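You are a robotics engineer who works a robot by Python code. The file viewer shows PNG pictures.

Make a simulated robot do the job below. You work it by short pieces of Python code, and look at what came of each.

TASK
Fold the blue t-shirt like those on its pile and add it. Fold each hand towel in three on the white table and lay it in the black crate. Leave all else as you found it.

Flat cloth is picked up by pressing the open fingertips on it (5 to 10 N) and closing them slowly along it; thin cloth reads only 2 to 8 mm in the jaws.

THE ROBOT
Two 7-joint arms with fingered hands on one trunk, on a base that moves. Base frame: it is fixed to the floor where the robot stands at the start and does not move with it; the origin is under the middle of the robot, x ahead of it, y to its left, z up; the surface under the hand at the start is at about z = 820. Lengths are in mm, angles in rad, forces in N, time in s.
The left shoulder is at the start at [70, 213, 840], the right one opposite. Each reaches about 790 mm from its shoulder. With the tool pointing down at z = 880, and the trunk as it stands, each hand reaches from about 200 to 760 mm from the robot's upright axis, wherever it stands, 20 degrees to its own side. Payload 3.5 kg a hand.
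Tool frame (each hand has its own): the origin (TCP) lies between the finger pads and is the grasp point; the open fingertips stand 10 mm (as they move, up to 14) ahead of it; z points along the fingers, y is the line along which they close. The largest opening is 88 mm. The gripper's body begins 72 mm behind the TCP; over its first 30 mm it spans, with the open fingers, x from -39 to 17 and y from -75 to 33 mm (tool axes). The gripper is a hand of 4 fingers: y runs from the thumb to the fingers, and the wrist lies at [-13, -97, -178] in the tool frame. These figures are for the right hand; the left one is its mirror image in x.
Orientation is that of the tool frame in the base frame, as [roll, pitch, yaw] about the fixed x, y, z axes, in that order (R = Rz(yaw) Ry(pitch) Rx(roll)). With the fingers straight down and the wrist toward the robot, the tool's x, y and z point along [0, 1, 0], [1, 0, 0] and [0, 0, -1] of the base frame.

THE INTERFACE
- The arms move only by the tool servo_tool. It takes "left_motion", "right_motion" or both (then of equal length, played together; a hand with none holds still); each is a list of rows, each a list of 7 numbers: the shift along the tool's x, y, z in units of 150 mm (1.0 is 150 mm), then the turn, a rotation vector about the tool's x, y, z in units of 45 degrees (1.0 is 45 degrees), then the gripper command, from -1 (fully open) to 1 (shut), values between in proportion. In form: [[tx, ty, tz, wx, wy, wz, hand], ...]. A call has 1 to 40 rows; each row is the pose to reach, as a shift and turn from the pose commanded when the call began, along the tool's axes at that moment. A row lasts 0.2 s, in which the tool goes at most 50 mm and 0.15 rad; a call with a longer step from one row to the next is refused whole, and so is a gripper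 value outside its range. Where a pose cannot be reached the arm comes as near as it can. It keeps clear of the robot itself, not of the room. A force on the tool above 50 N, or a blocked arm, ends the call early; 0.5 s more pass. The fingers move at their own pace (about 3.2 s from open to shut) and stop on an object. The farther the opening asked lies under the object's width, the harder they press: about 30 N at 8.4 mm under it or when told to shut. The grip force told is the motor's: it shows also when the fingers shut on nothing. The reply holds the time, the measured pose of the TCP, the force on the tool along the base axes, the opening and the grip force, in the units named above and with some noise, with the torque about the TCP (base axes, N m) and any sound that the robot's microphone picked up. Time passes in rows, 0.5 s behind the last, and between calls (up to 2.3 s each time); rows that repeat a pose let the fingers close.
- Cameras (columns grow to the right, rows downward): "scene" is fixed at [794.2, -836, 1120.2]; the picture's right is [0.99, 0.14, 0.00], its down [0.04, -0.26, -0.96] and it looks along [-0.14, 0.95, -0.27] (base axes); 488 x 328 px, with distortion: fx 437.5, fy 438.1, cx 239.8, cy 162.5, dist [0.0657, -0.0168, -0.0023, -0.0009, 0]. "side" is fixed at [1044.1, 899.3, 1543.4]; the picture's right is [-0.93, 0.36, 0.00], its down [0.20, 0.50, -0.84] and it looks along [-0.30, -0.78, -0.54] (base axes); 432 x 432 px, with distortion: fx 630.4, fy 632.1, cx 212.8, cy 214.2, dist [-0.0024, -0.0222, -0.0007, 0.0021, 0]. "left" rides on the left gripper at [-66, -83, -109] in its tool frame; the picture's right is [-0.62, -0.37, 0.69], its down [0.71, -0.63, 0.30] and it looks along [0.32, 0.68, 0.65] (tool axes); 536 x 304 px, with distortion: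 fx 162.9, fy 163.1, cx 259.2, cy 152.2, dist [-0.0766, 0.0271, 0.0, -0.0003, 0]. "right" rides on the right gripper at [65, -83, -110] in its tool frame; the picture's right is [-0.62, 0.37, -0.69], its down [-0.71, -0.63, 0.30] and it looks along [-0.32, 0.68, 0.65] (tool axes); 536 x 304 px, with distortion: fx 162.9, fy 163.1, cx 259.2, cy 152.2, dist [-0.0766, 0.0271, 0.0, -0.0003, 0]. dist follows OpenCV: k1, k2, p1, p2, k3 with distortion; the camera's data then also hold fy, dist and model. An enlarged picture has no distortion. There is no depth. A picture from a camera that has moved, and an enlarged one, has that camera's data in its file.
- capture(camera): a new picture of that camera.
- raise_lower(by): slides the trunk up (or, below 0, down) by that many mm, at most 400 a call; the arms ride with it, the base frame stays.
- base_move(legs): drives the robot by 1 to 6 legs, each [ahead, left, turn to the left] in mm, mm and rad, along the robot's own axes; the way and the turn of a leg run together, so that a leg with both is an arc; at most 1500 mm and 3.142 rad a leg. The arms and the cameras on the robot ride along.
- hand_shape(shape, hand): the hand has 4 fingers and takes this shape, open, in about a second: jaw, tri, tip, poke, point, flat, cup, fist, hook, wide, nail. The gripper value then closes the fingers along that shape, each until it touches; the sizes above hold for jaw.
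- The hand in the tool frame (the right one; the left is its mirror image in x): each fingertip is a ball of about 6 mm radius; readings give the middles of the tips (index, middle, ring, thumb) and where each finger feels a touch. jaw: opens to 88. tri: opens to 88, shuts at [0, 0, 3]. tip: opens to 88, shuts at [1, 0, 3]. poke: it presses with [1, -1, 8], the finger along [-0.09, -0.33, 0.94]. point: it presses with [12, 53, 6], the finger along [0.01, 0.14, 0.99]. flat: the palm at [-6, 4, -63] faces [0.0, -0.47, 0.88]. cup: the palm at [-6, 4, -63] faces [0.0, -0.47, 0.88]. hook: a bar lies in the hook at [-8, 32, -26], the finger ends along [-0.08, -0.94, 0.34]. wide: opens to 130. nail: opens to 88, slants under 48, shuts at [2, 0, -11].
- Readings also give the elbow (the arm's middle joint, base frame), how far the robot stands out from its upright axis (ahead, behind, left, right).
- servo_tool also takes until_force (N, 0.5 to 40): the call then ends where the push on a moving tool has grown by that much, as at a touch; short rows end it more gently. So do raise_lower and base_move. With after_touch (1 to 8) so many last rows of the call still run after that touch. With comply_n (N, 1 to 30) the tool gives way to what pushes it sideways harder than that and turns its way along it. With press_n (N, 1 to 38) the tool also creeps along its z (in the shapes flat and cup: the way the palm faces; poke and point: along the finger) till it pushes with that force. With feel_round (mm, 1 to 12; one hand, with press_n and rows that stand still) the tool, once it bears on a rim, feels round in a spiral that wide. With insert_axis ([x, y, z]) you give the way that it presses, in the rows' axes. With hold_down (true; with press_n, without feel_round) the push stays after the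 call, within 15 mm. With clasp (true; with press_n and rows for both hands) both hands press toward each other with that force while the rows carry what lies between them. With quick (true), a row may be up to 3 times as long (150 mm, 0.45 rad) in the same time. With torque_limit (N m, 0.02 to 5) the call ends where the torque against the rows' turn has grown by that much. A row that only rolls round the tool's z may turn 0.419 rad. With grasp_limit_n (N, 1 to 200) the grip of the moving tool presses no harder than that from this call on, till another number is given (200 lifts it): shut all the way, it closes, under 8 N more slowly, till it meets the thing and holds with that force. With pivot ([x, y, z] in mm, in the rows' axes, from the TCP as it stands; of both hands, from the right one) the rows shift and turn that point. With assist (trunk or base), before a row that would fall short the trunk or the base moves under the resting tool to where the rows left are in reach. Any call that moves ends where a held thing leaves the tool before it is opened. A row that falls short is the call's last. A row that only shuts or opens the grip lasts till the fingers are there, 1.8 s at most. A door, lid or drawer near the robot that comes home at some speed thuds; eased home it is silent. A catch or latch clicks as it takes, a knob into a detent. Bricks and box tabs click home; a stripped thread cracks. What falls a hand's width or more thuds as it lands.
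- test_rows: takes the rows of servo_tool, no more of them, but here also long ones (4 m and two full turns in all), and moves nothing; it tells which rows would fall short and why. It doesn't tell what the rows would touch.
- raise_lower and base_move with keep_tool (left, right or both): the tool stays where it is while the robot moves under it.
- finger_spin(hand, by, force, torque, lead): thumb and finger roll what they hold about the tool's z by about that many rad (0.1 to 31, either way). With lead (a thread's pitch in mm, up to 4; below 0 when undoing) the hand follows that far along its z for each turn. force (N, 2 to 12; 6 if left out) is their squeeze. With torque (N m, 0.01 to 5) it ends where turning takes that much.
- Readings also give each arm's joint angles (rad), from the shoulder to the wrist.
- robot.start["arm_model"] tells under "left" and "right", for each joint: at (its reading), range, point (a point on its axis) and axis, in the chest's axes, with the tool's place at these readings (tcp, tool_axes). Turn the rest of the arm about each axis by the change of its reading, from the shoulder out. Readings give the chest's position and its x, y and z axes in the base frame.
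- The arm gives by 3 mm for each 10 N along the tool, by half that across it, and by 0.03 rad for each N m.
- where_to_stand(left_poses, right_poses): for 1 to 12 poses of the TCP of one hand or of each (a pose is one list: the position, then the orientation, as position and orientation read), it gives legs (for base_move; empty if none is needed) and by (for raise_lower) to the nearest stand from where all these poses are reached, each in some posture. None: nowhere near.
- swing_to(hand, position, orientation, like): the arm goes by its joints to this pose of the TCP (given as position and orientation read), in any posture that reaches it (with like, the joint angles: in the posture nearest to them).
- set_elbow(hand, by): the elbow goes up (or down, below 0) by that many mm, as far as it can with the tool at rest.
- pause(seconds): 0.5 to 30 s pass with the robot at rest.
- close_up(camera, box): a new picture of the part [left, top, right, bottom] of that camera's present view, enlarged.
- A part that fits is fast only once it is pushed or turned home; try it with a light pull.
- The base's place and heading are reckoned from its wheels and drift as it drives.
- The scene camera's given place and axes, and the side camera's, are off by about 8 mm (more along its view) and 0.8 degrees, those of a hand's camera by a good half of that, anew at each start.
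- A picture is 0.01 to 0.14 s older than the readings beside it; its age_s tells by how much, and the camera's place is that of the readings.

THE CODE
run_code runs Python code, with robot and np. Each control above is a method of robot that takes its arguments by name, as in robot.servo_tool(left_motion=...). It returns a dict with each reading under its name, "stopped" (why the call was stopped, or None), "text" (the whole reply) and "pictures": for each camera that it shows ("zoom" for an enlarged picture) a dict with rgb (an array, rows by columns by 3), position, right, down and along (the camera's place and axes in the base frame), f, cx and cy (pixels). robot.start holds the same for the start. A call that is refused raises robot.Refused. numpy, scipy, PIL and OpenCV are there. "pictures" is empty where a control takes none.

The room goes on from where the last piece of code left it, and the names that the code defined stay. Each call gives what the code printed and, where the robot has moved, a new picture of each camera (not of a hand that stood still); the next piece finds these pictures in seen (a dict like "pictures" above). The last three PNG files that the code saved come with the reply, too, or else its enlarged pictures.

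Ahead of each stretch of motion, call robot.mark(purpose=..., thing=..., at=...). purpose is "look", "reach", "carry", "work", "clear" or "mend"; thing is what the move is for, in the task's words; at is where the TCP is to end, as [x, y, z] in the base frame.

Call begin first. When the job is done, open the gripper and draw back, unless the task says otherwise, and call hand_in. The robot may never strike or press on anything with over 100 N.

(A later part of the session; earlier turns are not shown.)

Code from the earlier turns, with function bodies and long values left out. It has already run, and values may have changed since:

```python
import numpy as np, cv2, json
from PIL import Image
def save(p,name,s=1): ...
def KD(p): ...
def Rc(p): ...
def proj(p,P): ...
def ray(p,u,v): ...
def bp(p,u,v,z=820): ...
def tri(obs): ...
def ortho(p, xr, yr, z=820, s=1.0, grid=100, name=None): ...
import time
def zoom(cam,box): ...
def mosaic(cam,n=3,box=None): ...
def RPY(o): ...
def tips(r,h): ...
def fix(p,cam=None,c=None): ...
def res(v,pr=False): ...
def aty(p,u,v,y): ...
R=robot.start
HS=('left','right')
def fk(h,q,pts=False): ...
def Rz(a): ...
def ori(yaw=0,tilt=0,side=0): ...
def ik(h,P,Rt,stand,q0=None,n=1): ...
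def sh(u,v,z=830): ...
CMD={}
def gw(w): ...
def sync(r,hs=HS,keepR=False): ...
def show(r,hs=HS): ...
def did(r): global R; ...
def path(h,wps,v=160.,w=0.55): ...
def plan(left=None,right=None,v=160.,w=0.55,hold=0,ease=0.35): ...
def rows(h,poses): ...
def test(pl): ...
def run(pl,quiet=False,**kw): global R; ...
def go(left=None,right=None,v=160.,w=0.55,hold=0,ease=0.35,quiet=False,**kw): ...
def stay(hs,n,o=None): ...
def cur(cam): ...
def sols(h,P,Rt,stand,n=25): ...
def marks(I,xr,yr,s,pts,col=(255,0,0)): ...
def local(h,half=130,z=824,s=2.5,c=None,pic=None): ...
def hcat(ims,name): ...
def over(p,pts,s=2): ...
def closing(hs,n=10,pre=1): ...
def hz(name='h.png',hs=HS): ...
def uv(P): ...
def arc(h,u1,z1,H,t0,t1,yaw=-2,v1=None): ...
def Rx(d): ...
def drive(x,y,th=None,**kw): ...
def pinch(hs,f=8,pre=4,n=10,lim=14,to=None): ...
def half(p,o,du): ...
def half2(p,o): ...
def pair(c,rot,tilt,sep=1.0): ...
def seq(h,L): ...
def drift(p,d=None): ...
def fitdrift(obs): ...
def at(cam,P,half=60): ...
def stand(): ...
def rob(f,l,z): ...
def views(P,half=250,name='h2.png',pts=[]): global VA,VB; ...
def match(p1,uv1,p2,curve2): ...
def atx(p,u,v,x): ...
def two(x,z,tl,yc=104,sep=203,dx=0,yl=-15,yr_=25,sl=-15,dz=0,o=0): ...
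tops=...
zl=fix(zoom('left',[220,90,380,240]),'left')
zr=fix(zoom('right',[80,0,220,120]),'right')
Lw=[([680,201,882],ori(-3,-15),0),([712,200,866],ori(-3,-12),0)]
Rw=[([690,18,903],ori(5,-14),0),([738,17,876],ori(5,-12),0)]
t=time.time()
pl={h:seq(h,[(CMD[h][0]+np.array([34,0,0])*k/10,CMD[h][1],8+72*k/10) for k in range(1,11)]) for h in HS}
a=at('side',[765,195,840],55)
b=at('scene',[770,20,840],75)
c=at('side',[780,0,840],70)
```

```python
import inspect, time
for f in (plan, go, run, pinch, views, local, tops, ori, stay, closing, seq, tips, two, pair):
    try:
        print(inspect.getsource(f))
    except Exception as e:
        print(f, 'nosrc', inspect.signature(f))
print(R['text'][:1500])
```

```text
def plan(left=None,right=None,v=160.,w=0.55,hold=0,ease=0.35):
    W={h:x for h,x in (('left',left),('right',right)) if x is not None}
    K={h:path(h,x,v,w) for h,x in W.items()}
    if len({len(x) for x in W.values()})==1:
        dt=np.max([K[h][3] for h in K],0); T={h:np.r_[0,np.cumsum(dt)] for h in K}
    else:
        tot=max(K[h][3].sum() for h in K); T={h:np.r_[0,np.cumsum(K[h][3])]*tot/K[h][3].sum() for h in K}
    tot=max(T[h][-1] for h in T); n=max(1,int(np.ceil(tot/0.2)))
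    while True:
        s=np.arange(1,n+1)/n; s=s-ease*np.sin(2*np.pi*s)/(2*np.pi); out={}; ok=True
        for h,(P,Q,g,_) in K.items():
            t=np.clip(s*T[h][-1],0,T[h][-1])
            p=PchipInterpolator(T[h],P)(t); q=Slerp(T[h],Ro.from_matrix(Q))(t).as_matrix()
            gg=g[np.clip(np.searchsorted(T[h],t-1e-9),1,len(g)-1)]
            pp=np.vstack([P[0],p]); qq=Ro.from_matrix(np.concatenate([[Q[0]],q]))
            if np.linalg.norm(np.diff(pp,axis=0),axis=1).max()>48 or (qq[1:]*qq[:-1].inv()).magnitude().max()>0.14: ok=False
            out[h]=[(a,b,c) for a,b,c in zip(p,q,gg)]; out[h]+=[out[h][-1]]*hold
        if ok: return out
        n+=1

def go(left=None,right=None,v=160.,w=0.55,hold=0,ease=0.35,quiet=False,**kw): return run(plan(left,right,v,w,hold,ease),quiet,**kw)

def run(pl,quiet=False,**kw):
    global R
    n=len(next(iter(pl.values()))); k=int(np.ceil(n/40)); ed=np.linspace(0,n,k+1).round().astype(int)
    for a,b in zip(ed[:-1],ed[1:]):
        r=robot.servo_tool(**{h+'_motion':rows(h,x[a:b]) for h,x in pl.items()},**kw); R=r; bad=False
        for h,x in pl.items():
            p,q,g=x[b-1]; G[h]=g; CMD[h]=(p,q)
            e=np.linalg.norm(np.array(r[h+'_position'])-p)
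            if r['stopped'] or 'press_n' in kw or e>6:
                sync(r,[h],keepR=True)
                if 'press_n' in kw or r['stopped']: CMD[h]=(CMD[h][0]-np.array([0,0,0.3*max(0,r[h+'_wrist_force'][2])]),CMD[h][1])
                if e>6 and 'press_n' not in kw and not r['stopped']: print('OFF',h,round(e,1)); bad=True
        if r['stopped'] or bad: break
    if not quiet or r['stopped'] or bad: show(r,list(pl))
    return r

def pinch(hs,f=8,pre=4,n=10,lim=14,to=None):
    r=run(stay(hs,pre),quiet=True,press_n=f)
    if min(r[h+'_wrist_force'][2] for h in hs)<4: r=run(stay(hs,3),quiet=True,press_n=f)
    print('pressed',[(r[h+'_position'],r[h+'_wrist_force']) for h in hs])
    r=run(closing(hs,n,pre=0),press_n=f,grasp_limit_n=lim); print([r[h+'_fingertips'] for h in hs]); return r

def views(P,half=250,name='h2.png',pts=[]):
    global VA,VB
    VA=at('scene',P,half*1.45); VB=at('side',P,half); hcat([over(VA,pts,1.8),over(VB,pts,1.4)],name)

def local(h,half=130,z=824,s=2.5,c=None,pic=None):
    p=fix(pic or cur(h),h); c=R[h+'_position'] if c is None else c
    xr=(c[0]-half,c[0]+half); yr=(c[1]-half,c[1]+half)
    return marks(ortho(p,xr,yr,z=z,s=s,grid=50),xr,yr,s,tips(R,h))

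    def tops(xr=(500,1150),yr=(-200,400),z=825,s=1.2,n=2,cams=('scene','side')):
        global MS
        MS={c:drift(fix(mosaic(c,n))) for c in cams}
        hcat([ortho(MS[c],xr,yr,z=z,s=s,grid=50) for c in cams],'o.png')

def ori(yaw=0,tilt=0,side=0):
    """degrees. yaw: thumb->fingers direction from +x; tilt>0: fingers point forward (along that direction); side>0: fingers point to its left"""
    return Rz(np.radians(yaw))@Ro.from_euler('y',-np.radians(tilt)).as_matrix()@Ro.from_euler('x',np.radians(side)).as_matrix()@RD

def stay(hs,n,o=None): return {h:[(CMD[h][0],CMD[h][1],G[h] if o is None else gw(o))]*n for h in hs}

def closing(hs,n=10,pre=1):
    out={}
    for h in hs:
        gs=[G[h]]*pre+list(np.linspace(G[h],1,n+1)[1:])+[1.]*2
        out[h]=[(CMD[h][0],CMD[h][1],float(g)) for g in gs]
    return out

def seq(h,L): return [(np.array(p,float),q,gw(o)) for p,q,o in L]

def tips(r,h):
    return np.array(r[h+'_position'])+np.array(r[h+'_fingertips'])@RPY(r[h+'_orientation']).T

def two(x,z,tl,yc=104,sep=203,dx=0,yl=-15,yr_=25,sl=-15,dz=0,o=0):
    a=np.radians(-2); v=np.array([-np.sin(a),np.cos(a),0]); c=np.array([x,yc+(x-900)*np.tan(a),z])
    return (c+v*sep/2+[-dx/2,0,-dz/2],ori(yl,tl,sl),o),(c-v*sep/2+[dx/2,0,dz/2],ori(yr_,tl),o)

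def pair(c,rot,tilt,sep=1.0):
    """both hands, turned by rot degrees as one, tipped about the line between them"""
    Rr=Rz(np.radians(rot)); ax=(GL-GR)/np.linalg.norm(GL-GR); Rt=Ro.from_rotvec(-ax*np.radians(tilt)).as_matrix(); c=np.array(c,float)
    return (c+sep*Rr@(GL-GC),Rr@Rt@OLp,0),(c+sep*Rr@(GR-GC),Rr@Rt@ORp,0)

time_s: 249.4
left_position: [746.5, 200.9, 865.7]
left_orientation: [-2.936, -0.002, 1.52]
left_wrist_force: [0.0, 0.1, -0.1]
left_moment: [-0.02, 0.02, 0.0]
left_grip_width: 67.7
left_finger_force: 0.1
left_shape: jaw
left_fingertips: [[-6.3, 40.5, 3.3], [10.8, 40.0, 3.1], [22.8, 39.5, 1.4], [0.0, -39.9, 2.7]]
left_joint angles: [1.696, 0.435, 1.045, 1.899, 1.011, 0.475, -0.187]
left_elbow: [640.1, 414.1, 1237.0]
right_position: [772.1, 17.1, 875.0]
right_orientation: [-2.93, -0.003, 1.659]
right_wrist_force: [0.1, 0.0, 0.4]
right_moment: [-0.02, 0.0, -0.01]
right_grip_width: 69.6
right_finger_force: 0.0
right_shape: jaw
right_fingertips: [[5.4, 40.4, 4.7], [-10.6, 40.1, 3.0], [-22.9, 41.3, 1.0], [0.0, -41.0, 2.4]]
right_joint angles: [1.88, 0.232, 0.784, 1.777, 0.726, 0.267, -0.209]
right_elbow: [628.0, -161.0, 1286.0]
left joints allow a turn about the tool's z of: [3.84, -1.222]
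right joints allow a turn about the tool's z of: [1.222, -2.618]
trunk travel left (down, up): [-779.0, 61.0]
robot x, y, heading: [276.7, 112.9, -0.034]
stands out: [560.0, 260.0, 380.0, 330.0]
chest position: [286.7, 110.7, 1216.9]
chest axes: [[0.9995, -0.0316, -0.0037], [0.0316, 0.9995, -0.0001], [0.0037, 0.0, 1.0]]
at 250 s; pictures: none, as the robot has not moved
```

```python
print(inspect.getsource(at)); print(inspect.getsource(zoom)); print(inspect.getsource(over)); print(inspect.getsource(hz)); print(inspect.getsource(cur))
views([800,80,835],half=210)
hcat([cur('left')['rgb'].repeat(2,0).repeat(2,1),cur('right')['rgb'].repeat(2,0).repeat(2,1)],'hh.png')
```

```text
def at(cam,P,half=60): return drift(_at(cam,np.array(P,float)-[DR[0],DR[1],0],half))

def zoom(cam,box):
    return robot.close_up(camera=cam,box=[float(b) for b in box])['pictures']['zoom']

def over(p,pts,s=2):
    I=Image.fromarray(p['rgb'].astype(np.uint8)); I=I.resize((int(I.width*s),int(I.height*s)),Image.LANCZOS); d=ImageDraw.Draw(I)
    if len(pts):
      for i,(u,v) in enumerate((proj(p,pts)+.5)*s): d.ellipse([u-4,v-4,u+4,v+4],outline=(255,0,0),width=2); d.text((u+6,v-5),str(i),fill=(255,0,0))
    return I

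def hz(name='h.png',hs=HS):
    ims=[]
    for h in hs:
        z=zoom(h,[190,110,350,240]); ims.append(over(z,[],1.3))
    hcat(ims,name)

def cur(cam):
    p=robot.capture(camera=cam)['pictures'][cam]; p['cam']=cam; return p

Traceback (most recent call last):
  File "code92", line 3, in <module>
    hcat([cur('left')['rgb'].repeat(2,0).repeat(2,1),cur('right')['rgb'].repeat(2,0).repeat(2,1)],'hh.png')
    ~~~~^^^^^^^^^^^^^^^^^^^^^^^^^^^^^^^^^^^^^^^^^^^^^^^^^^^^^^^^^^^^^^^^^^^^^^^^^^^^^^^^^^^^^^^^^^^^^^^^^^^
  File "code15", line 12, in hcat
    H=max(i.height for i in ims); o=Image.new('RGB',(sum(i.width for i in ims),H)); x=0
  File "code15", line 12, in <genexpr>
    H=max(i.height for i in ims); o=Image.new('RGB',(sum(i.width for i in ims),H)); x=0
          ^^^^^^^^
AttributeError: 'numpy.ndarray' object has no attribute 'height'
at 250 s; pictures: h2.png
```

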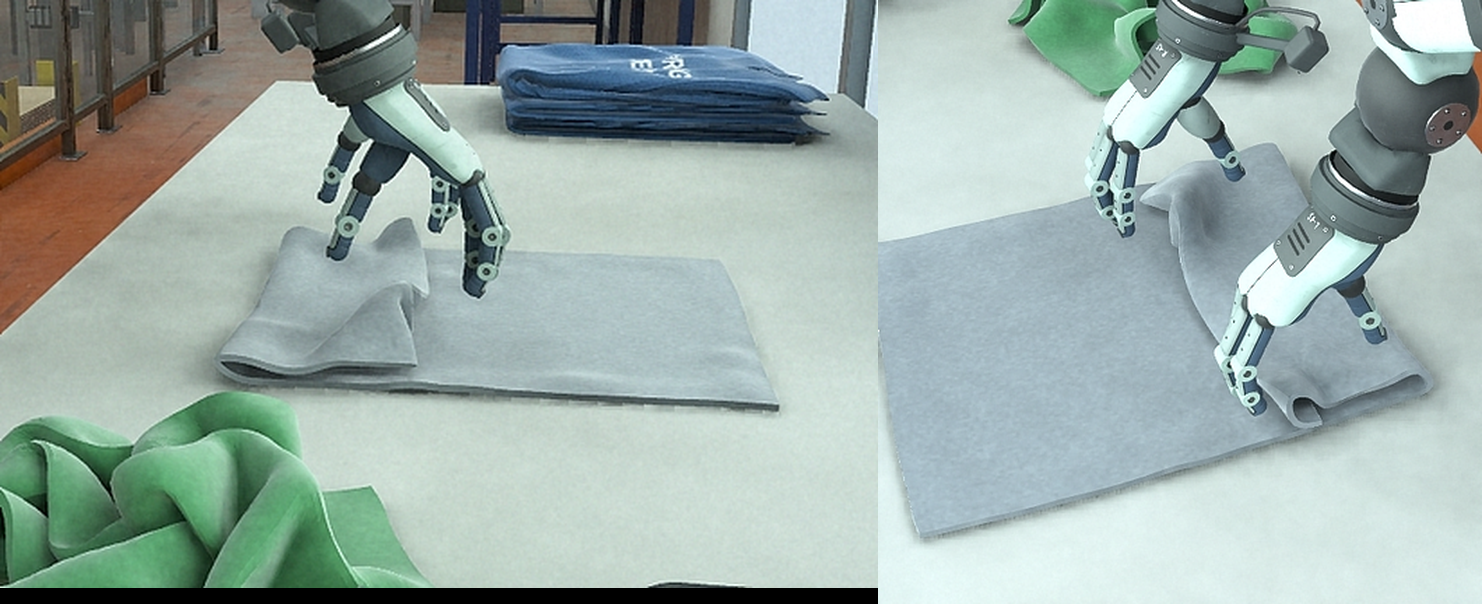

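```python
A=at('side',[765,190,838],70); B=at('side',[775,-10,838],90); C=at('scene',[760,-30,838],110)
hcat([over(A,[],1.3),over(B,[],1.3),over(C,[],1.3)],'c.png')
hcat([over(cur('left'),[],1.6),over(cur('right'),[],1.6)],'hh.png')
hcat([Image.fromarray(np.array(x).astype(np.uint8)) if isinstance(x,np.ndarray) else x for x in [local('left',130,835),local('right',130,835)]],'l.png')
```

```text
at 250 s; pictures: c.png, hh.png, l.png
```

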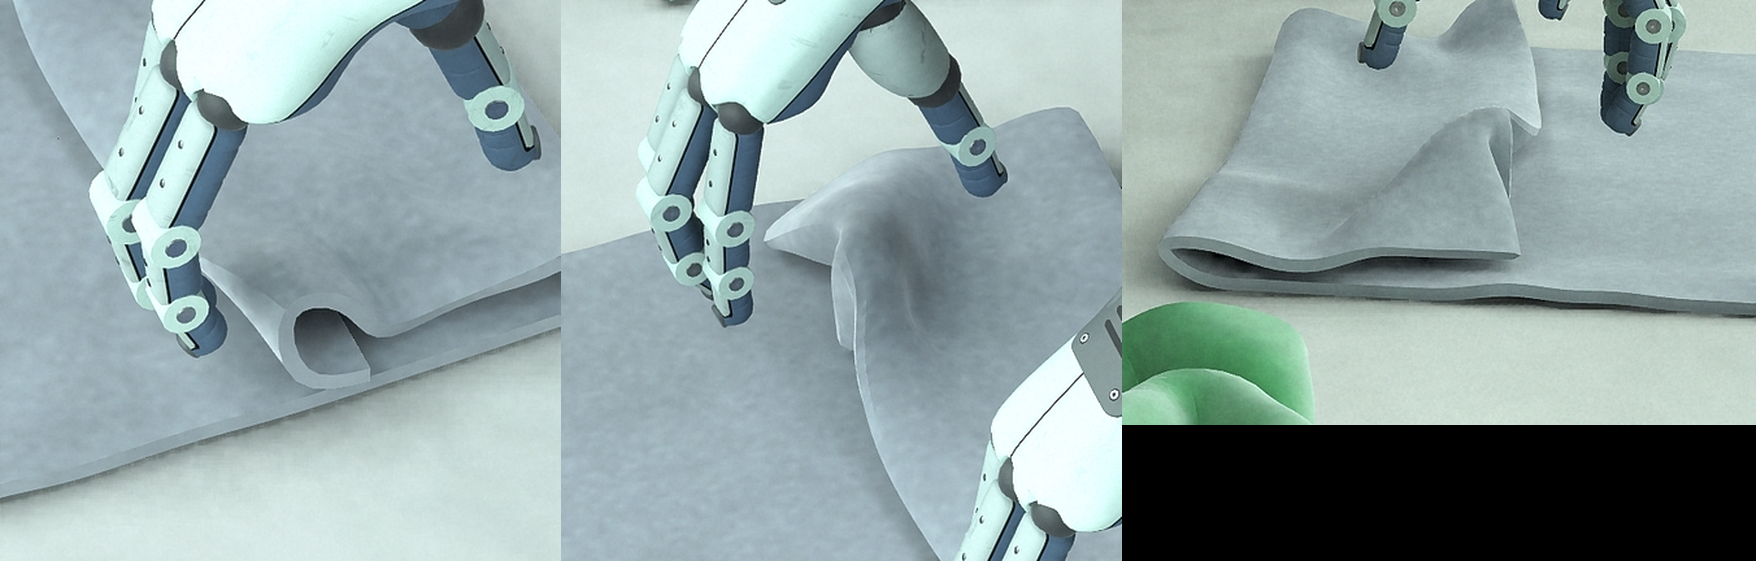

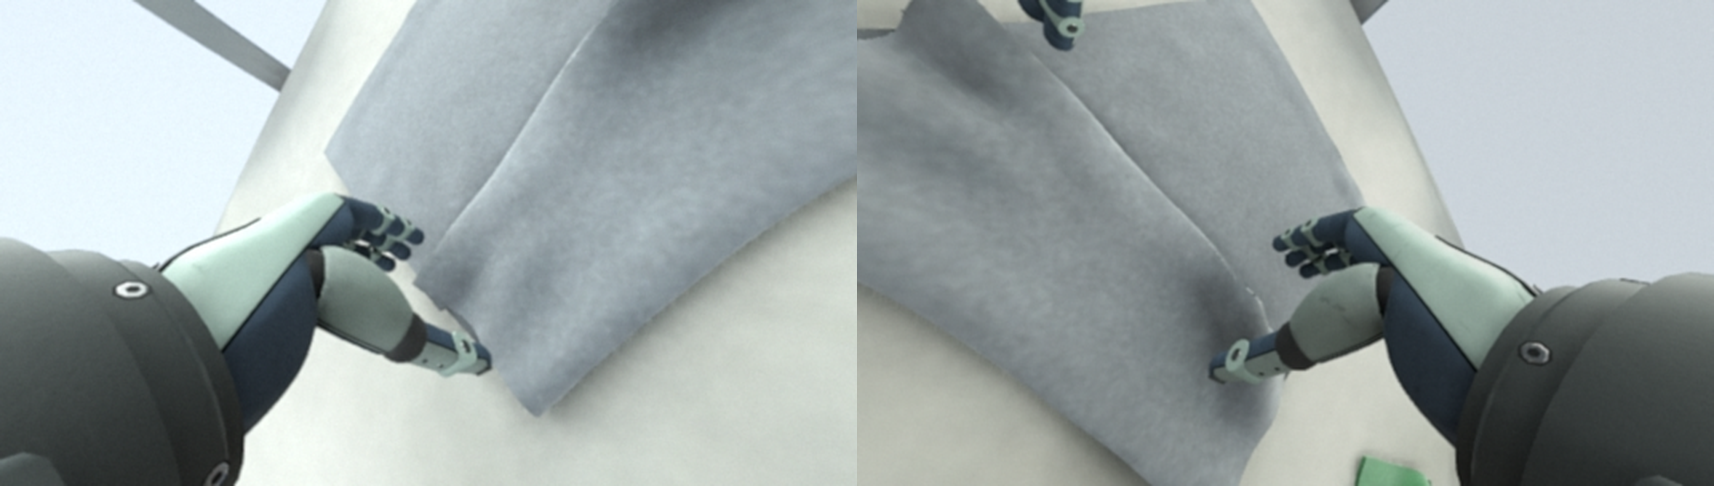

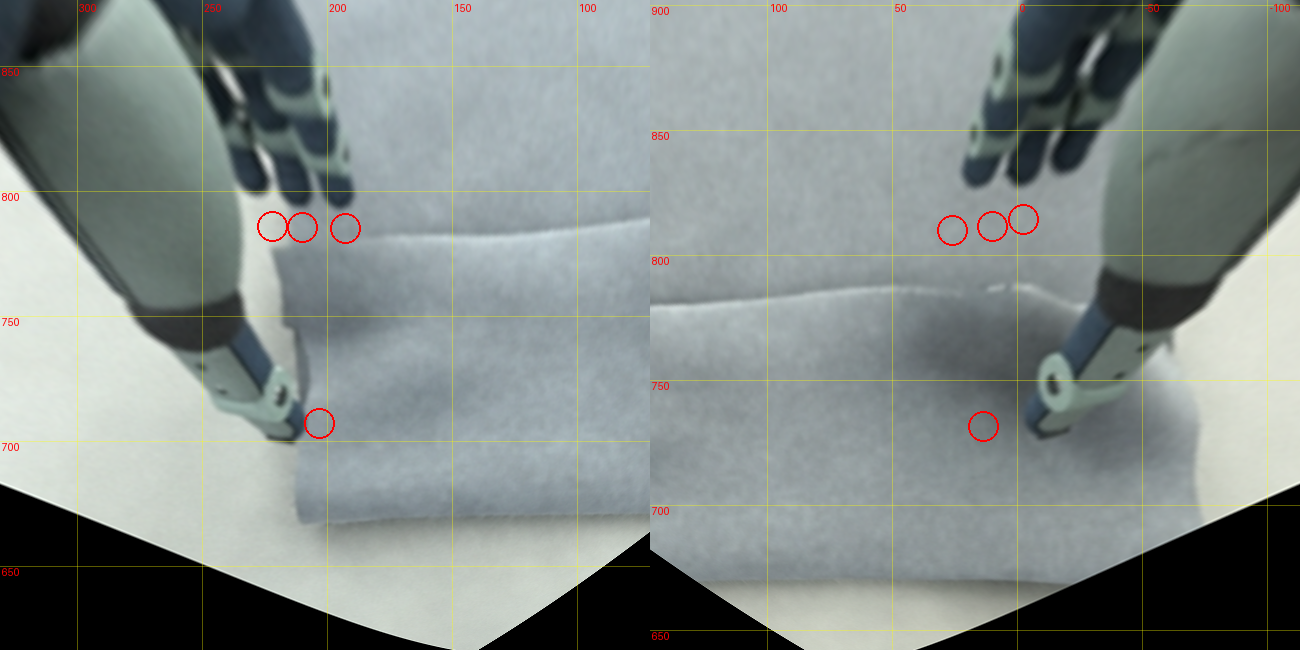

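```python
QH=ori(0,20,-52); TH=np.array([0,-36,2.7])
def th(p,q=None): 
    q=QH if q is None else q
    return np.array(p,float)-q@TH
p1=th([757,243,846]); p2=th([762,199,837]); p3=th([835,200,852])
print(p1,p2,p3)
pl=plan(left=[([775,250,882],ori(0,5,-28),60),(p1,QH,60)],v=120)
print(test(pl)['text'][:300])
pl2=plan(left=[([775,250,882],ori(0,5,-28),60),(p1,QH,60),(p2,QH,60),(p3,QH,60)],v=120)
t=test(pl2); print(t['text'][:300])
if 'every row' in t['text']:
    robot.mark(purpose='mend',thing='grey hand towel',at=p1.round().tolist())
    run(pl)
    print(tips(R,'left').round(1))
    A=at('side',[765,215,838],75); C=at('scene',[775,215,838],110)
    hcat([over(A,list(tips(R,'left'))+[[762,215,838]],1.5),over(C,tips(R,'left'),1.3),local('left',100,838,c=[775,215,0])],'c.png')
```

```text
[790.26  245.128 859.875] [795.26  201.128 850.875] [868.26  202.128 865.875]
11 rows: every row is in reach
left fingertips at the last pose, as now bent (base frame): [[830.0, 240.0, 877.0], [836.0, 249.0, 865.0], [839.0, 259.0, 857.0], [749.0, 244.0, 842.0]]
every row is in reach
left fingertips at the last pose, as now bent (base frame): [[830.0, 240.0, 877.0], [836.0, 249.0, 865.0], [839.0, 259.0, 857.0], [749.0, 244.0, 842.0]]
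16 rows: every row is in reach
left fingertips at the last pose, as now bent (base frame): [[908.0, 197.0, 883.0], [914.0, 206.0, 871.0], [916.0, 216.0, 863.0], [827.0, 200.0, 848.0]]
every row is in reach
left fingertips at the last pose, as now bent (base frame): [[908.0, 197.0, 883.0], [914.0, 206.0, 871.0], [916.0, 216.0, 863.0], [827.0, 200.0, 848.0]]
t 252.2 stop None base [276.7, 112.9, -0.034] chest z 1215.7
  left [790.9, 246.5, 859.6] F [-0.3, 0.0, 0.1] w 62.3 gf 0.1 elb [528.8, 544.1, 1118.9]
   left joints allow a turn about the tool's z of: [2.967, -5.061]
[[824.3 240.2 873. ]
 [826.9 249.9 863.4]
 [831.5 261.4 855.1]
 [757.7 244.1 845.2]]
at 252 s; pictures: scene, right, left, side, c.png
```

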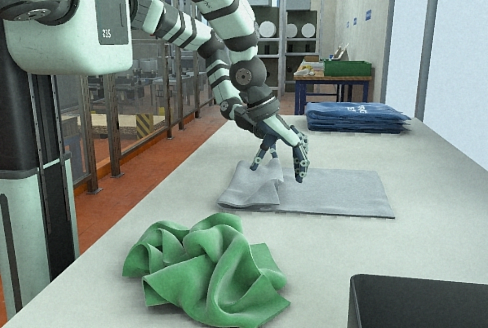

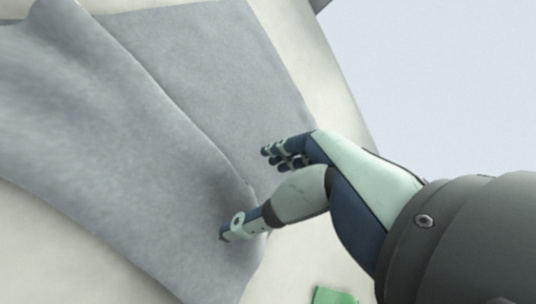

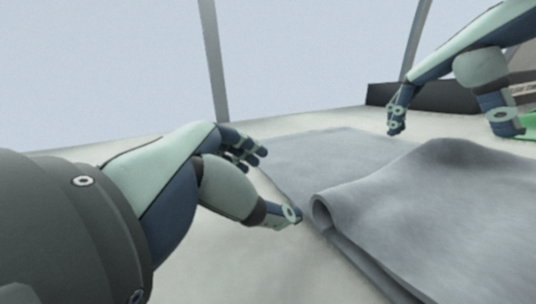

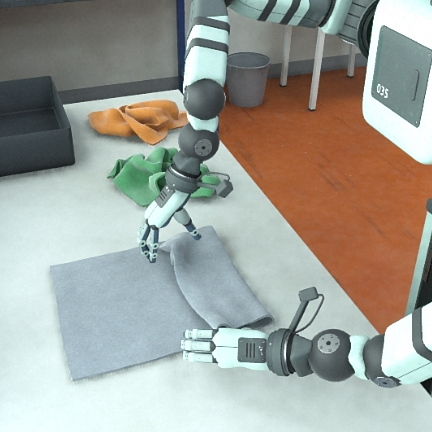

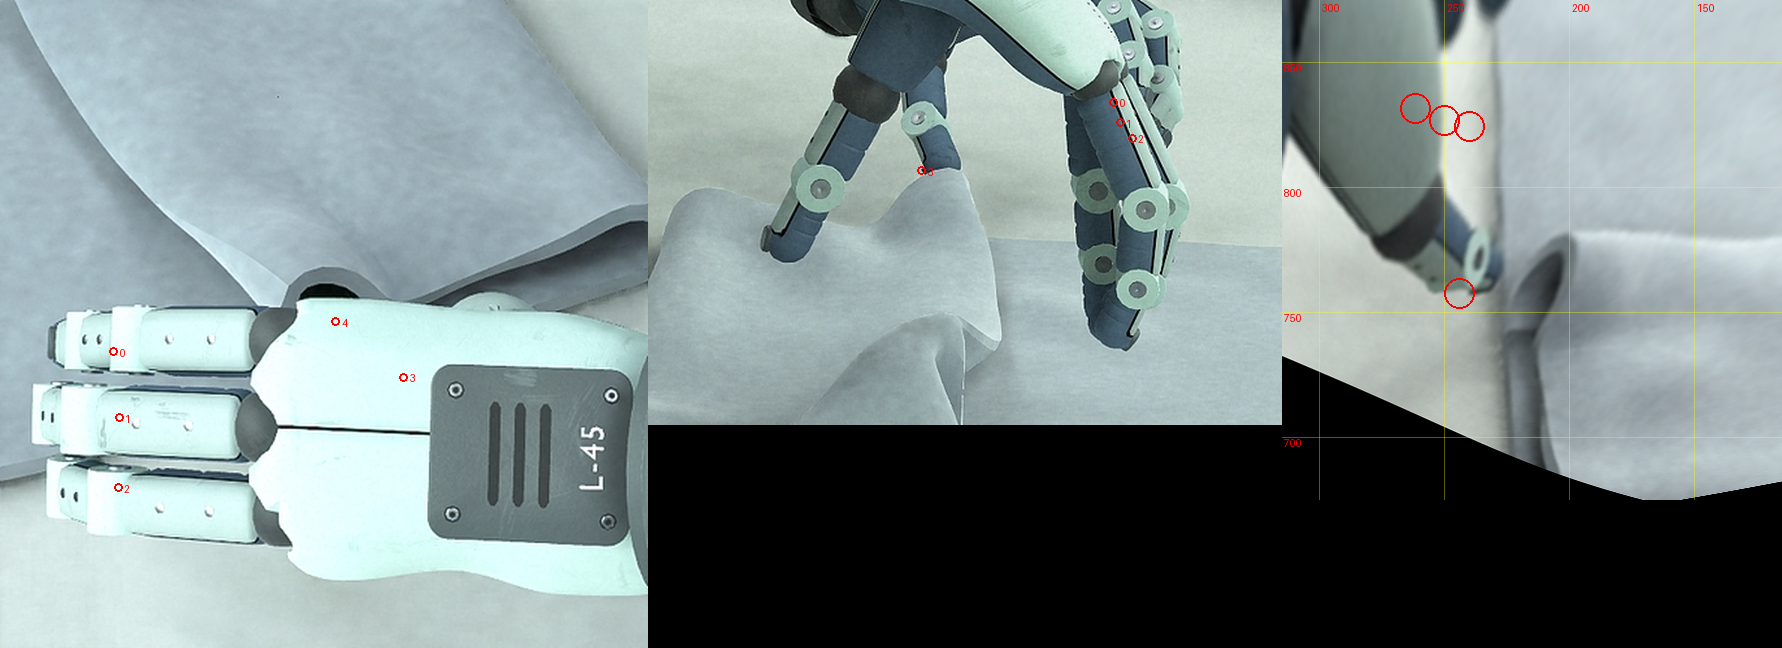

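```python
print(R['time_s'], R['left_position'], CMD['left'][0])
Z=fix(zoom('left',[255,170,355,250]),'left')
hcat([over(Z,[tips(R,'left')[3],[762,215,838]],1.6)],'c.png')
print(Z['rgb'].shape, Z['position'])
```

```text
252.2 [790.9, 246.5, 859.6] [790.26  245.128 859.875]
(306, 536, 3) [675.685 294.793 943.286]
at 252 s; pictures: c.png
```

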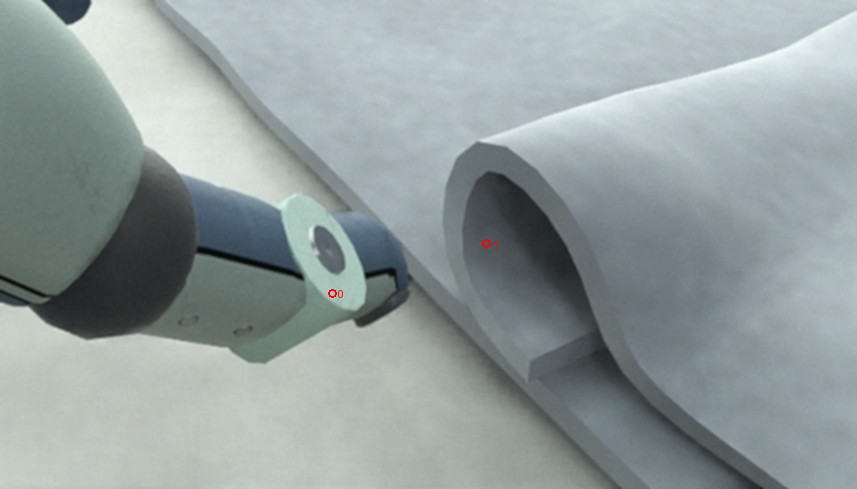

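```python
pa=th([756,228,839]); pb=th([757,199,836])
robot.mark(purpose='mend',thing='grey hand towel',at=pb.round().tolist())
go(left=[(pa,QH,60),(pb,QH,60)],v=50)
print(tips(R,'left').round(1))
Z=fix(zoom('left',[235,150,375,260]),'left')
hcat([over(Z,[tips(R,'left')[3]],1.6),over(at('scene',[775,215,838],110),[],1.3)],'c.png')
```

```text
t 253.9 stop None base [276.7, 112.9, -0.034] chest z 1215.7
  left [790.9, 202.1, 849.5] F [-0.2, 0.3, -0.2] w 62.3 gf 0.1 elb [546.9, 521.1, 1102.8]
   left joints allow a turn about the tool's z of: [2.967, -5.061]
[[824.3 195.7 862.9]
 [826.9 205.4 853.2]
 [831.5 216.9 844.9]
 [757.7 199.8 835.2]]
at 254 s; pictures: scene, left, side, c.png
```

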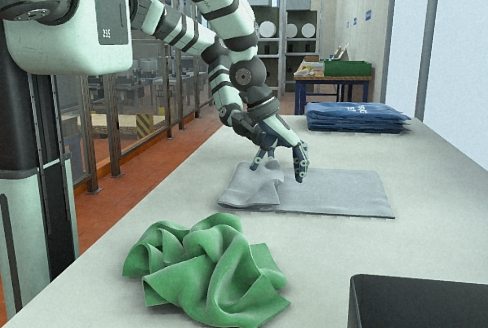

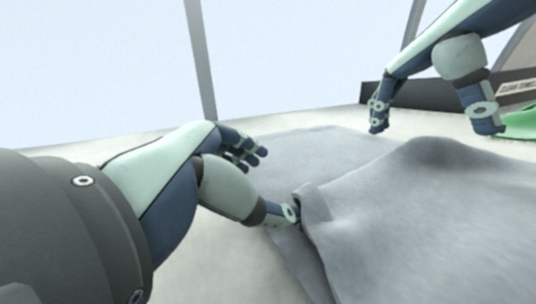

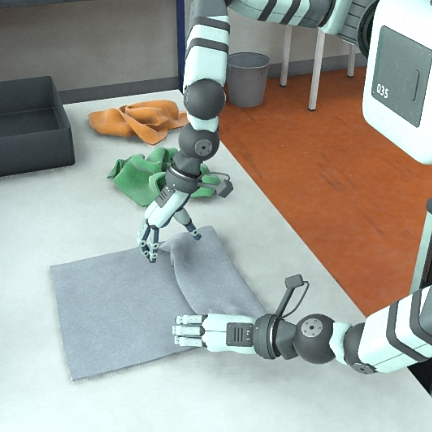

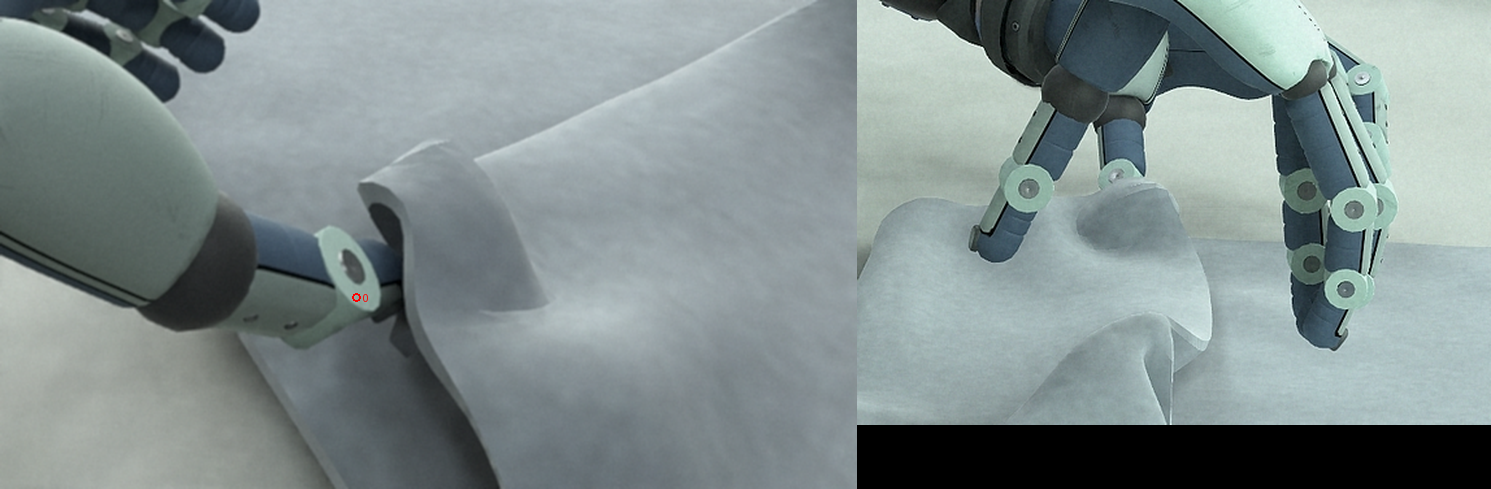

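```python
pa=th([772,197,843]); pb=th([788,197,850])
robot.mark(purpose='mend',thing='grey hand towel',at=pb.round().tolist())
go(left=[(pa,QH,60),(pb,QH,60)],v=50)
print(tips(R,'left').round(1))
Z=fix(zoom('left',[215,130,395,280]),'left')
hcat([over(Z,[tips(R,'left')[3]],1.6),over(at('scene',[775,215,838],130),[],1.3)],'c.png')
```

```text
t 255.2 stop None base [276.7, 112.9, -0.034] chest z 1216.5
  left [821.9, 200.1, 863.1] F [-0.3, 0.2, -0.3] w 62.3 gf 0.2 elb [556.0, 515.2, 1109.8]
   left joints allow a turn about the tool's z of: [3.316, -2.793]
[[855.3 193.7 876.5]
 [857.9 203.4 866.8]
 [862.5 214.9 858.5]
 [788.7 197.8 848.8]]
at 255 s; pictures: scene, left, side, c.png
```

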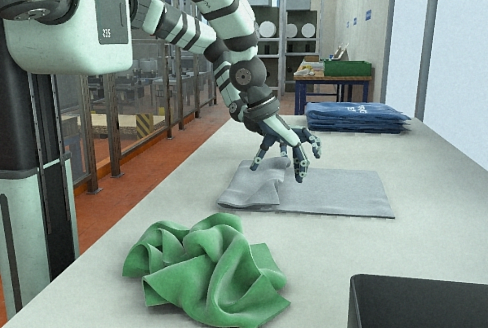

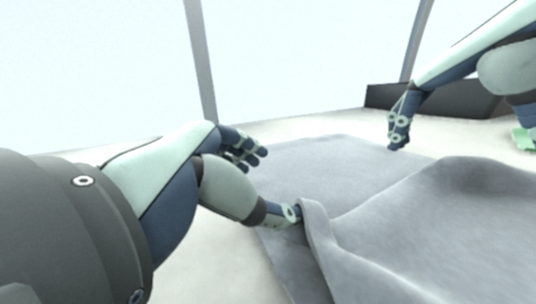

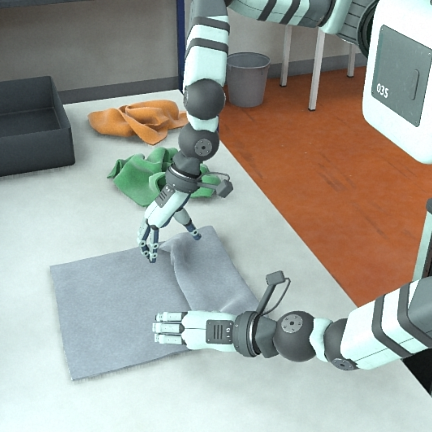

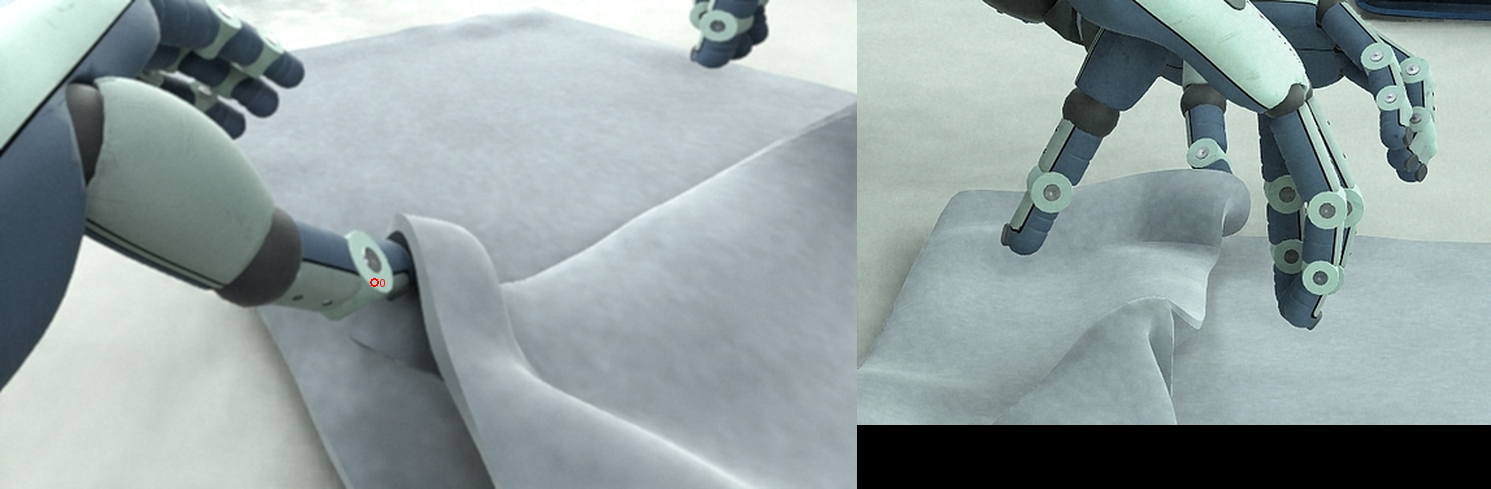

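```python
pa=th([797,197,862]); pb=th([806,198,872])
robot.mark(purpose='mend',thing='grey hand towel',at=pb.round().tolist())
go(left=[(pa,QH,60),(pb,QH,60)],v=50)
print(tips(R,'left').round(1))
Z=fix(zoom('left',[215,130,395,300]),'left')
hcat([over(Z,[tips(R,'left')[3]],1.6),over(at('scene',[775,215,838],130),[],1.3)],'c.png')
```

```text
t 256.2 stop None base [276.7, 112.9, -0.034] chest z 1216.5
  left [840.1, 201.8, 886.3] F [-0.2, 0.1, -0.2] w 62.3 gf 0.0 elb [561.0, 518.1, 1125.2]
   left joints allow a turn about the tool's z of: [3.491, -2.618]
[[873.5 195.4 899.7]
 [876.1 205.1 890. ]
 [880.7 216.7 881.7]
 [806.9 199.4 872. ]]
at 256 s; pictures: scene, left, side, c.png
```

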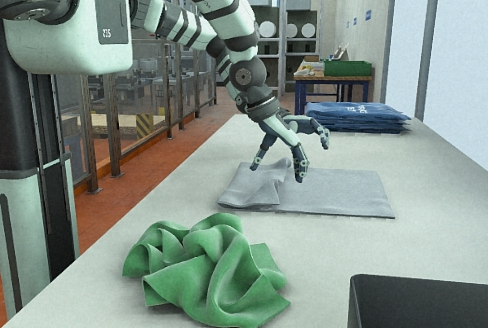

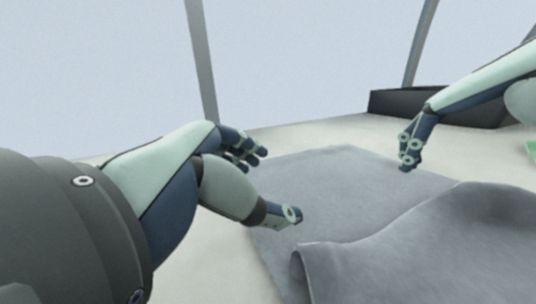

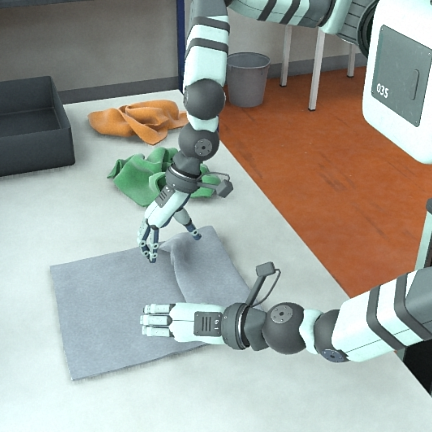

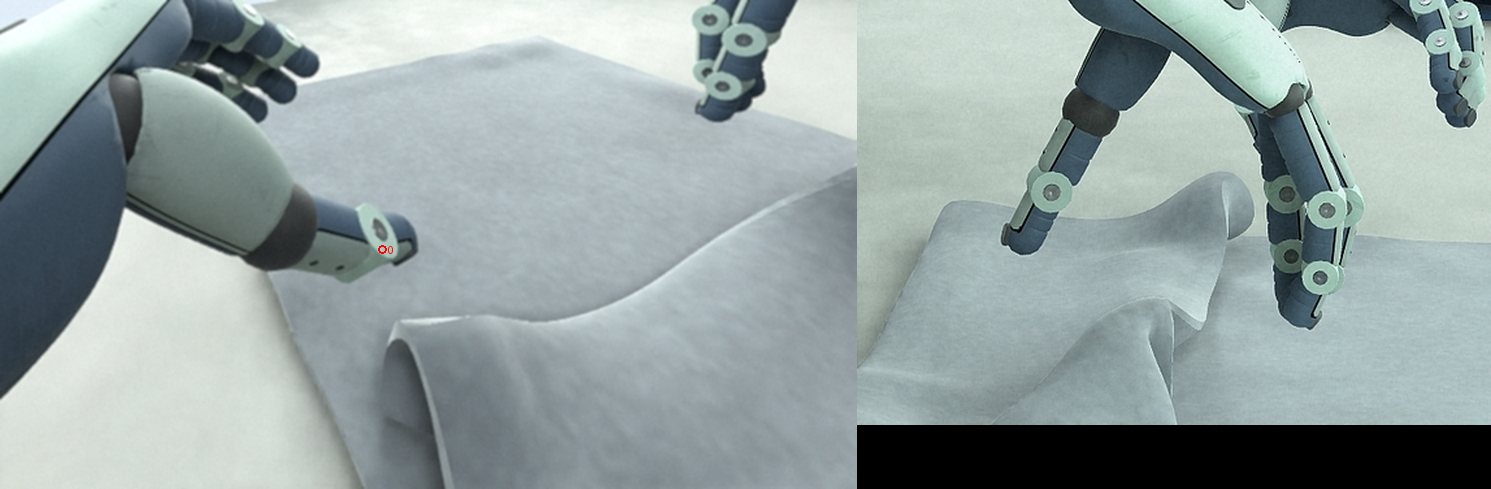

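```python
Z=fix(zoom('left',[262,222,362,304]),'left'); C=at('scene',[790,200,840],60); A=at('side',[790,190,838],90)
hcat([over(Z,[],1.4),over(C,[],1.3),over(A,[],1.1)],'c.png')
hcat([local('left',110,850,c=[770,190,0]),local('right',130,835,c=[770,110,0])],'l.png')
```

```text
at 256 s; pictures: c.png, l.png
```

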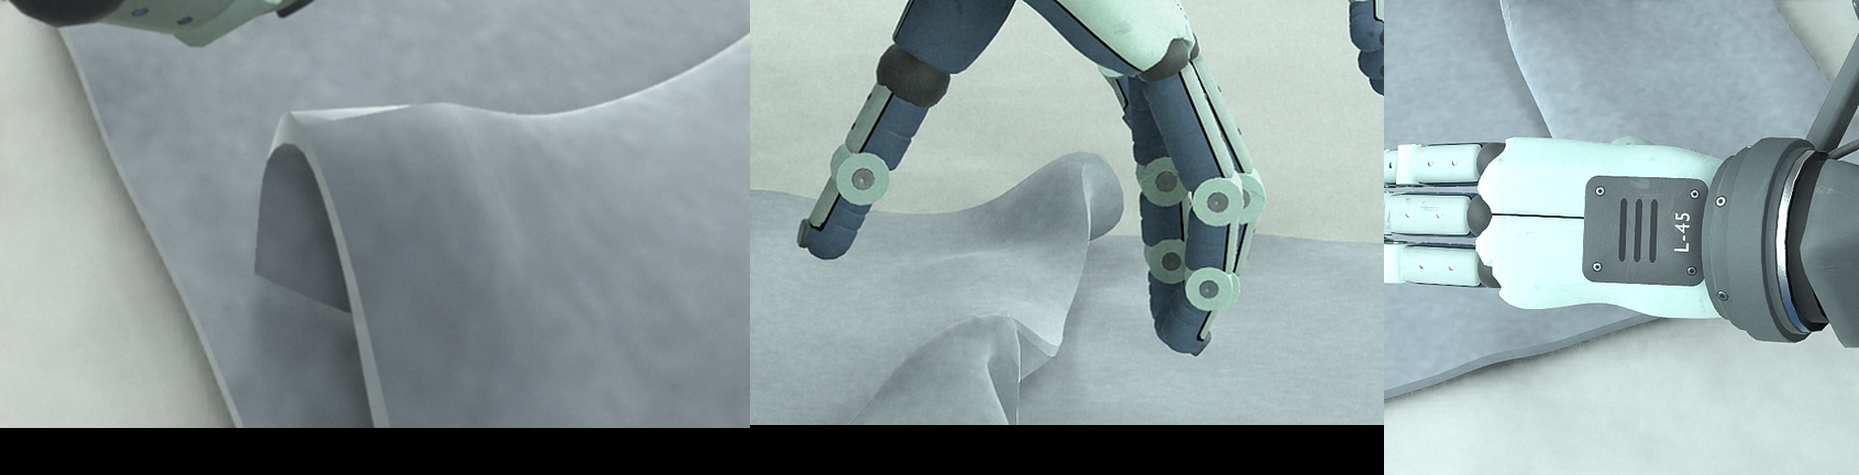

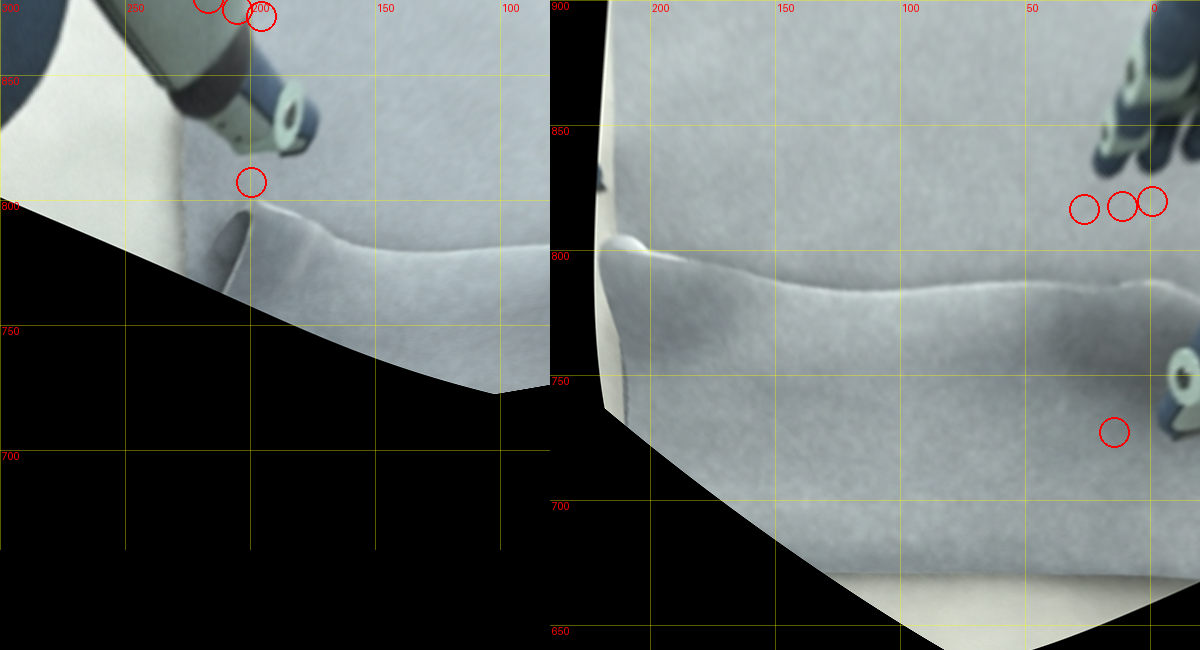

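```python
print('corner',bp(Z,256/1.4,275/1.4,826),'tail edge',bp(Z,350/1.4,313/1.4,828))
print('apex',tri([(Z,292/1.4,113/1.4),(C,(1100-750)/1.3,156/1.3)]))
print('wall',tri([(Z,266/1.4,170/1.4),(C,(1120-750)/1.3,200/1.3)]))
print('thumb tip',tips(R,'left')[3], proj(C,[tips(R,'left')[3]])*1.3+[750,0])
print('bottom edge',bp(Z,150/1.4,215/1.4,824),bp(Z,238/1.4,425/1.4,824))
S1=at('scene',[740,-40,835],110); S2=at('side',[740,-20,835],90)
hcat([over(S1,[],1.6),over(S2,[],1.6)],'c.png')
```

```text
corner [793.041 208.299 826.   ] tail edge [781.686 198.542 828.   ]
apex (array([797.479, 200.467, 857.507]), [2.0621208987499635, 2.0621208987499147])
wall (array([802.438, 203.168, 842.012]), [3.8533688651555065, 3.853368865155402])
thumb tip [806.903 199.435 871.952] [[1125.979  115.631]]
bottom edge [809.983 219.791 824.   ] [778.401 220.329 824.   ]
at 256 s; pictures: c.png
```

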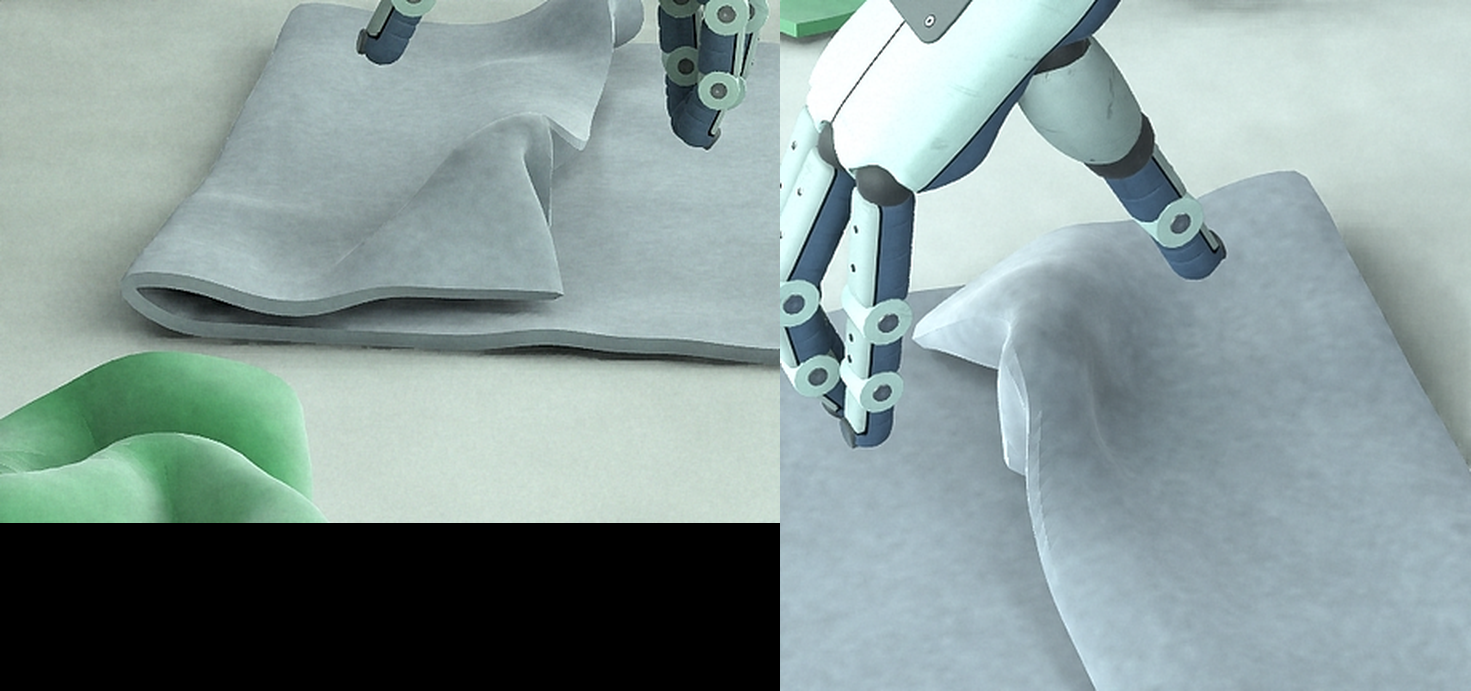

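```python
print('right corner',tri([(S1,562/1.6,295/1.6),(S2,(915-781)/1.6,338/1.6)]))
QH=ori(0,20,-50); TH=np.array([0,-23,2.7])
l1=th([792,236,866]); l2=th([779,224,848]); l3=th([778,190,842])
r1=[765,-25,885]; r2=[763,-54,868]; r3=[763,-55,839.5]
print(l1,l2,l3)
pl=plan(left=[(l1,QH,34),(l2,QH,34),(l3,QH,34)],right=[(r1,ori(2,-6),20),(r2,ori(0,0),20),(r3,ori(0,0),20)],v=60)
t=test(pl); print(t['text'][:80],len(pl['left']))
if t['text'].count('every row')>=1:
    robot.mark(purpose='mend',thing='grey hand towel',at=l3.round().tolist())
    run(pl)
    print(tips(R,'left').round(1))
    Z=fix(zoom('left',[235,150,375,260]),'left')
    hcat([over(Z,[],1.6),over(at('scene',[770,50,838],150),[],1.5)],'c.png')
```

```text
right corner (array([788.607, -49.169, 830.86 ]), [0.04216213607328219, 0.04216213607315325])
[813.019 238.068 875.497] [800.019 226.068 857.497] [799.019 192.068 851.497]
10 rows: every row is in reach
left fingertips at the last pose, as now bent (base frame): [[833.0, 186.0, 864.0], [835.0, 196.0, 855.0], [840.0, 208.0, 847.0], [766.0, 190.0, 837.0]]
right fingertips at the last pose, as now bent (base frame): [[809.0, -50.0, 835.0], [809.0, -65.0, 835.0], [810.0, -78.0, 837.0], [717.0, -55.0, 836.0]]
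every row is in reach
left fingertips at the last pose, as now bent (base frame) 10
t 259.4 stop None base [276.7, 112.9, -0.034] chest z 1216.1
  left [799.2, 193.0, 851.0] F [-0.4, 0.2, 0.1] w 34.2 gf 0.1 elb [554.0, 514.8, 1105.0]
  right [763.3, -55.0, 838.7] F [0.2, 0.7, 0.9] w 18.8 gf 0.0 elb [615.2, -221.0, 1257.1]
   left joints allow a turn about the tool's z of: [3.142, -2.967] | right joints allow a turn about the tool's z of: [3.84, -3.84]
[[820.3 187.7 861.1]
 [823.8 196.5 850.2]
 [827.4 207.4 842.8]
 [776.9 191.5 841.3]]
at 259 s; pictures: scene, right, left, side, c.png
```

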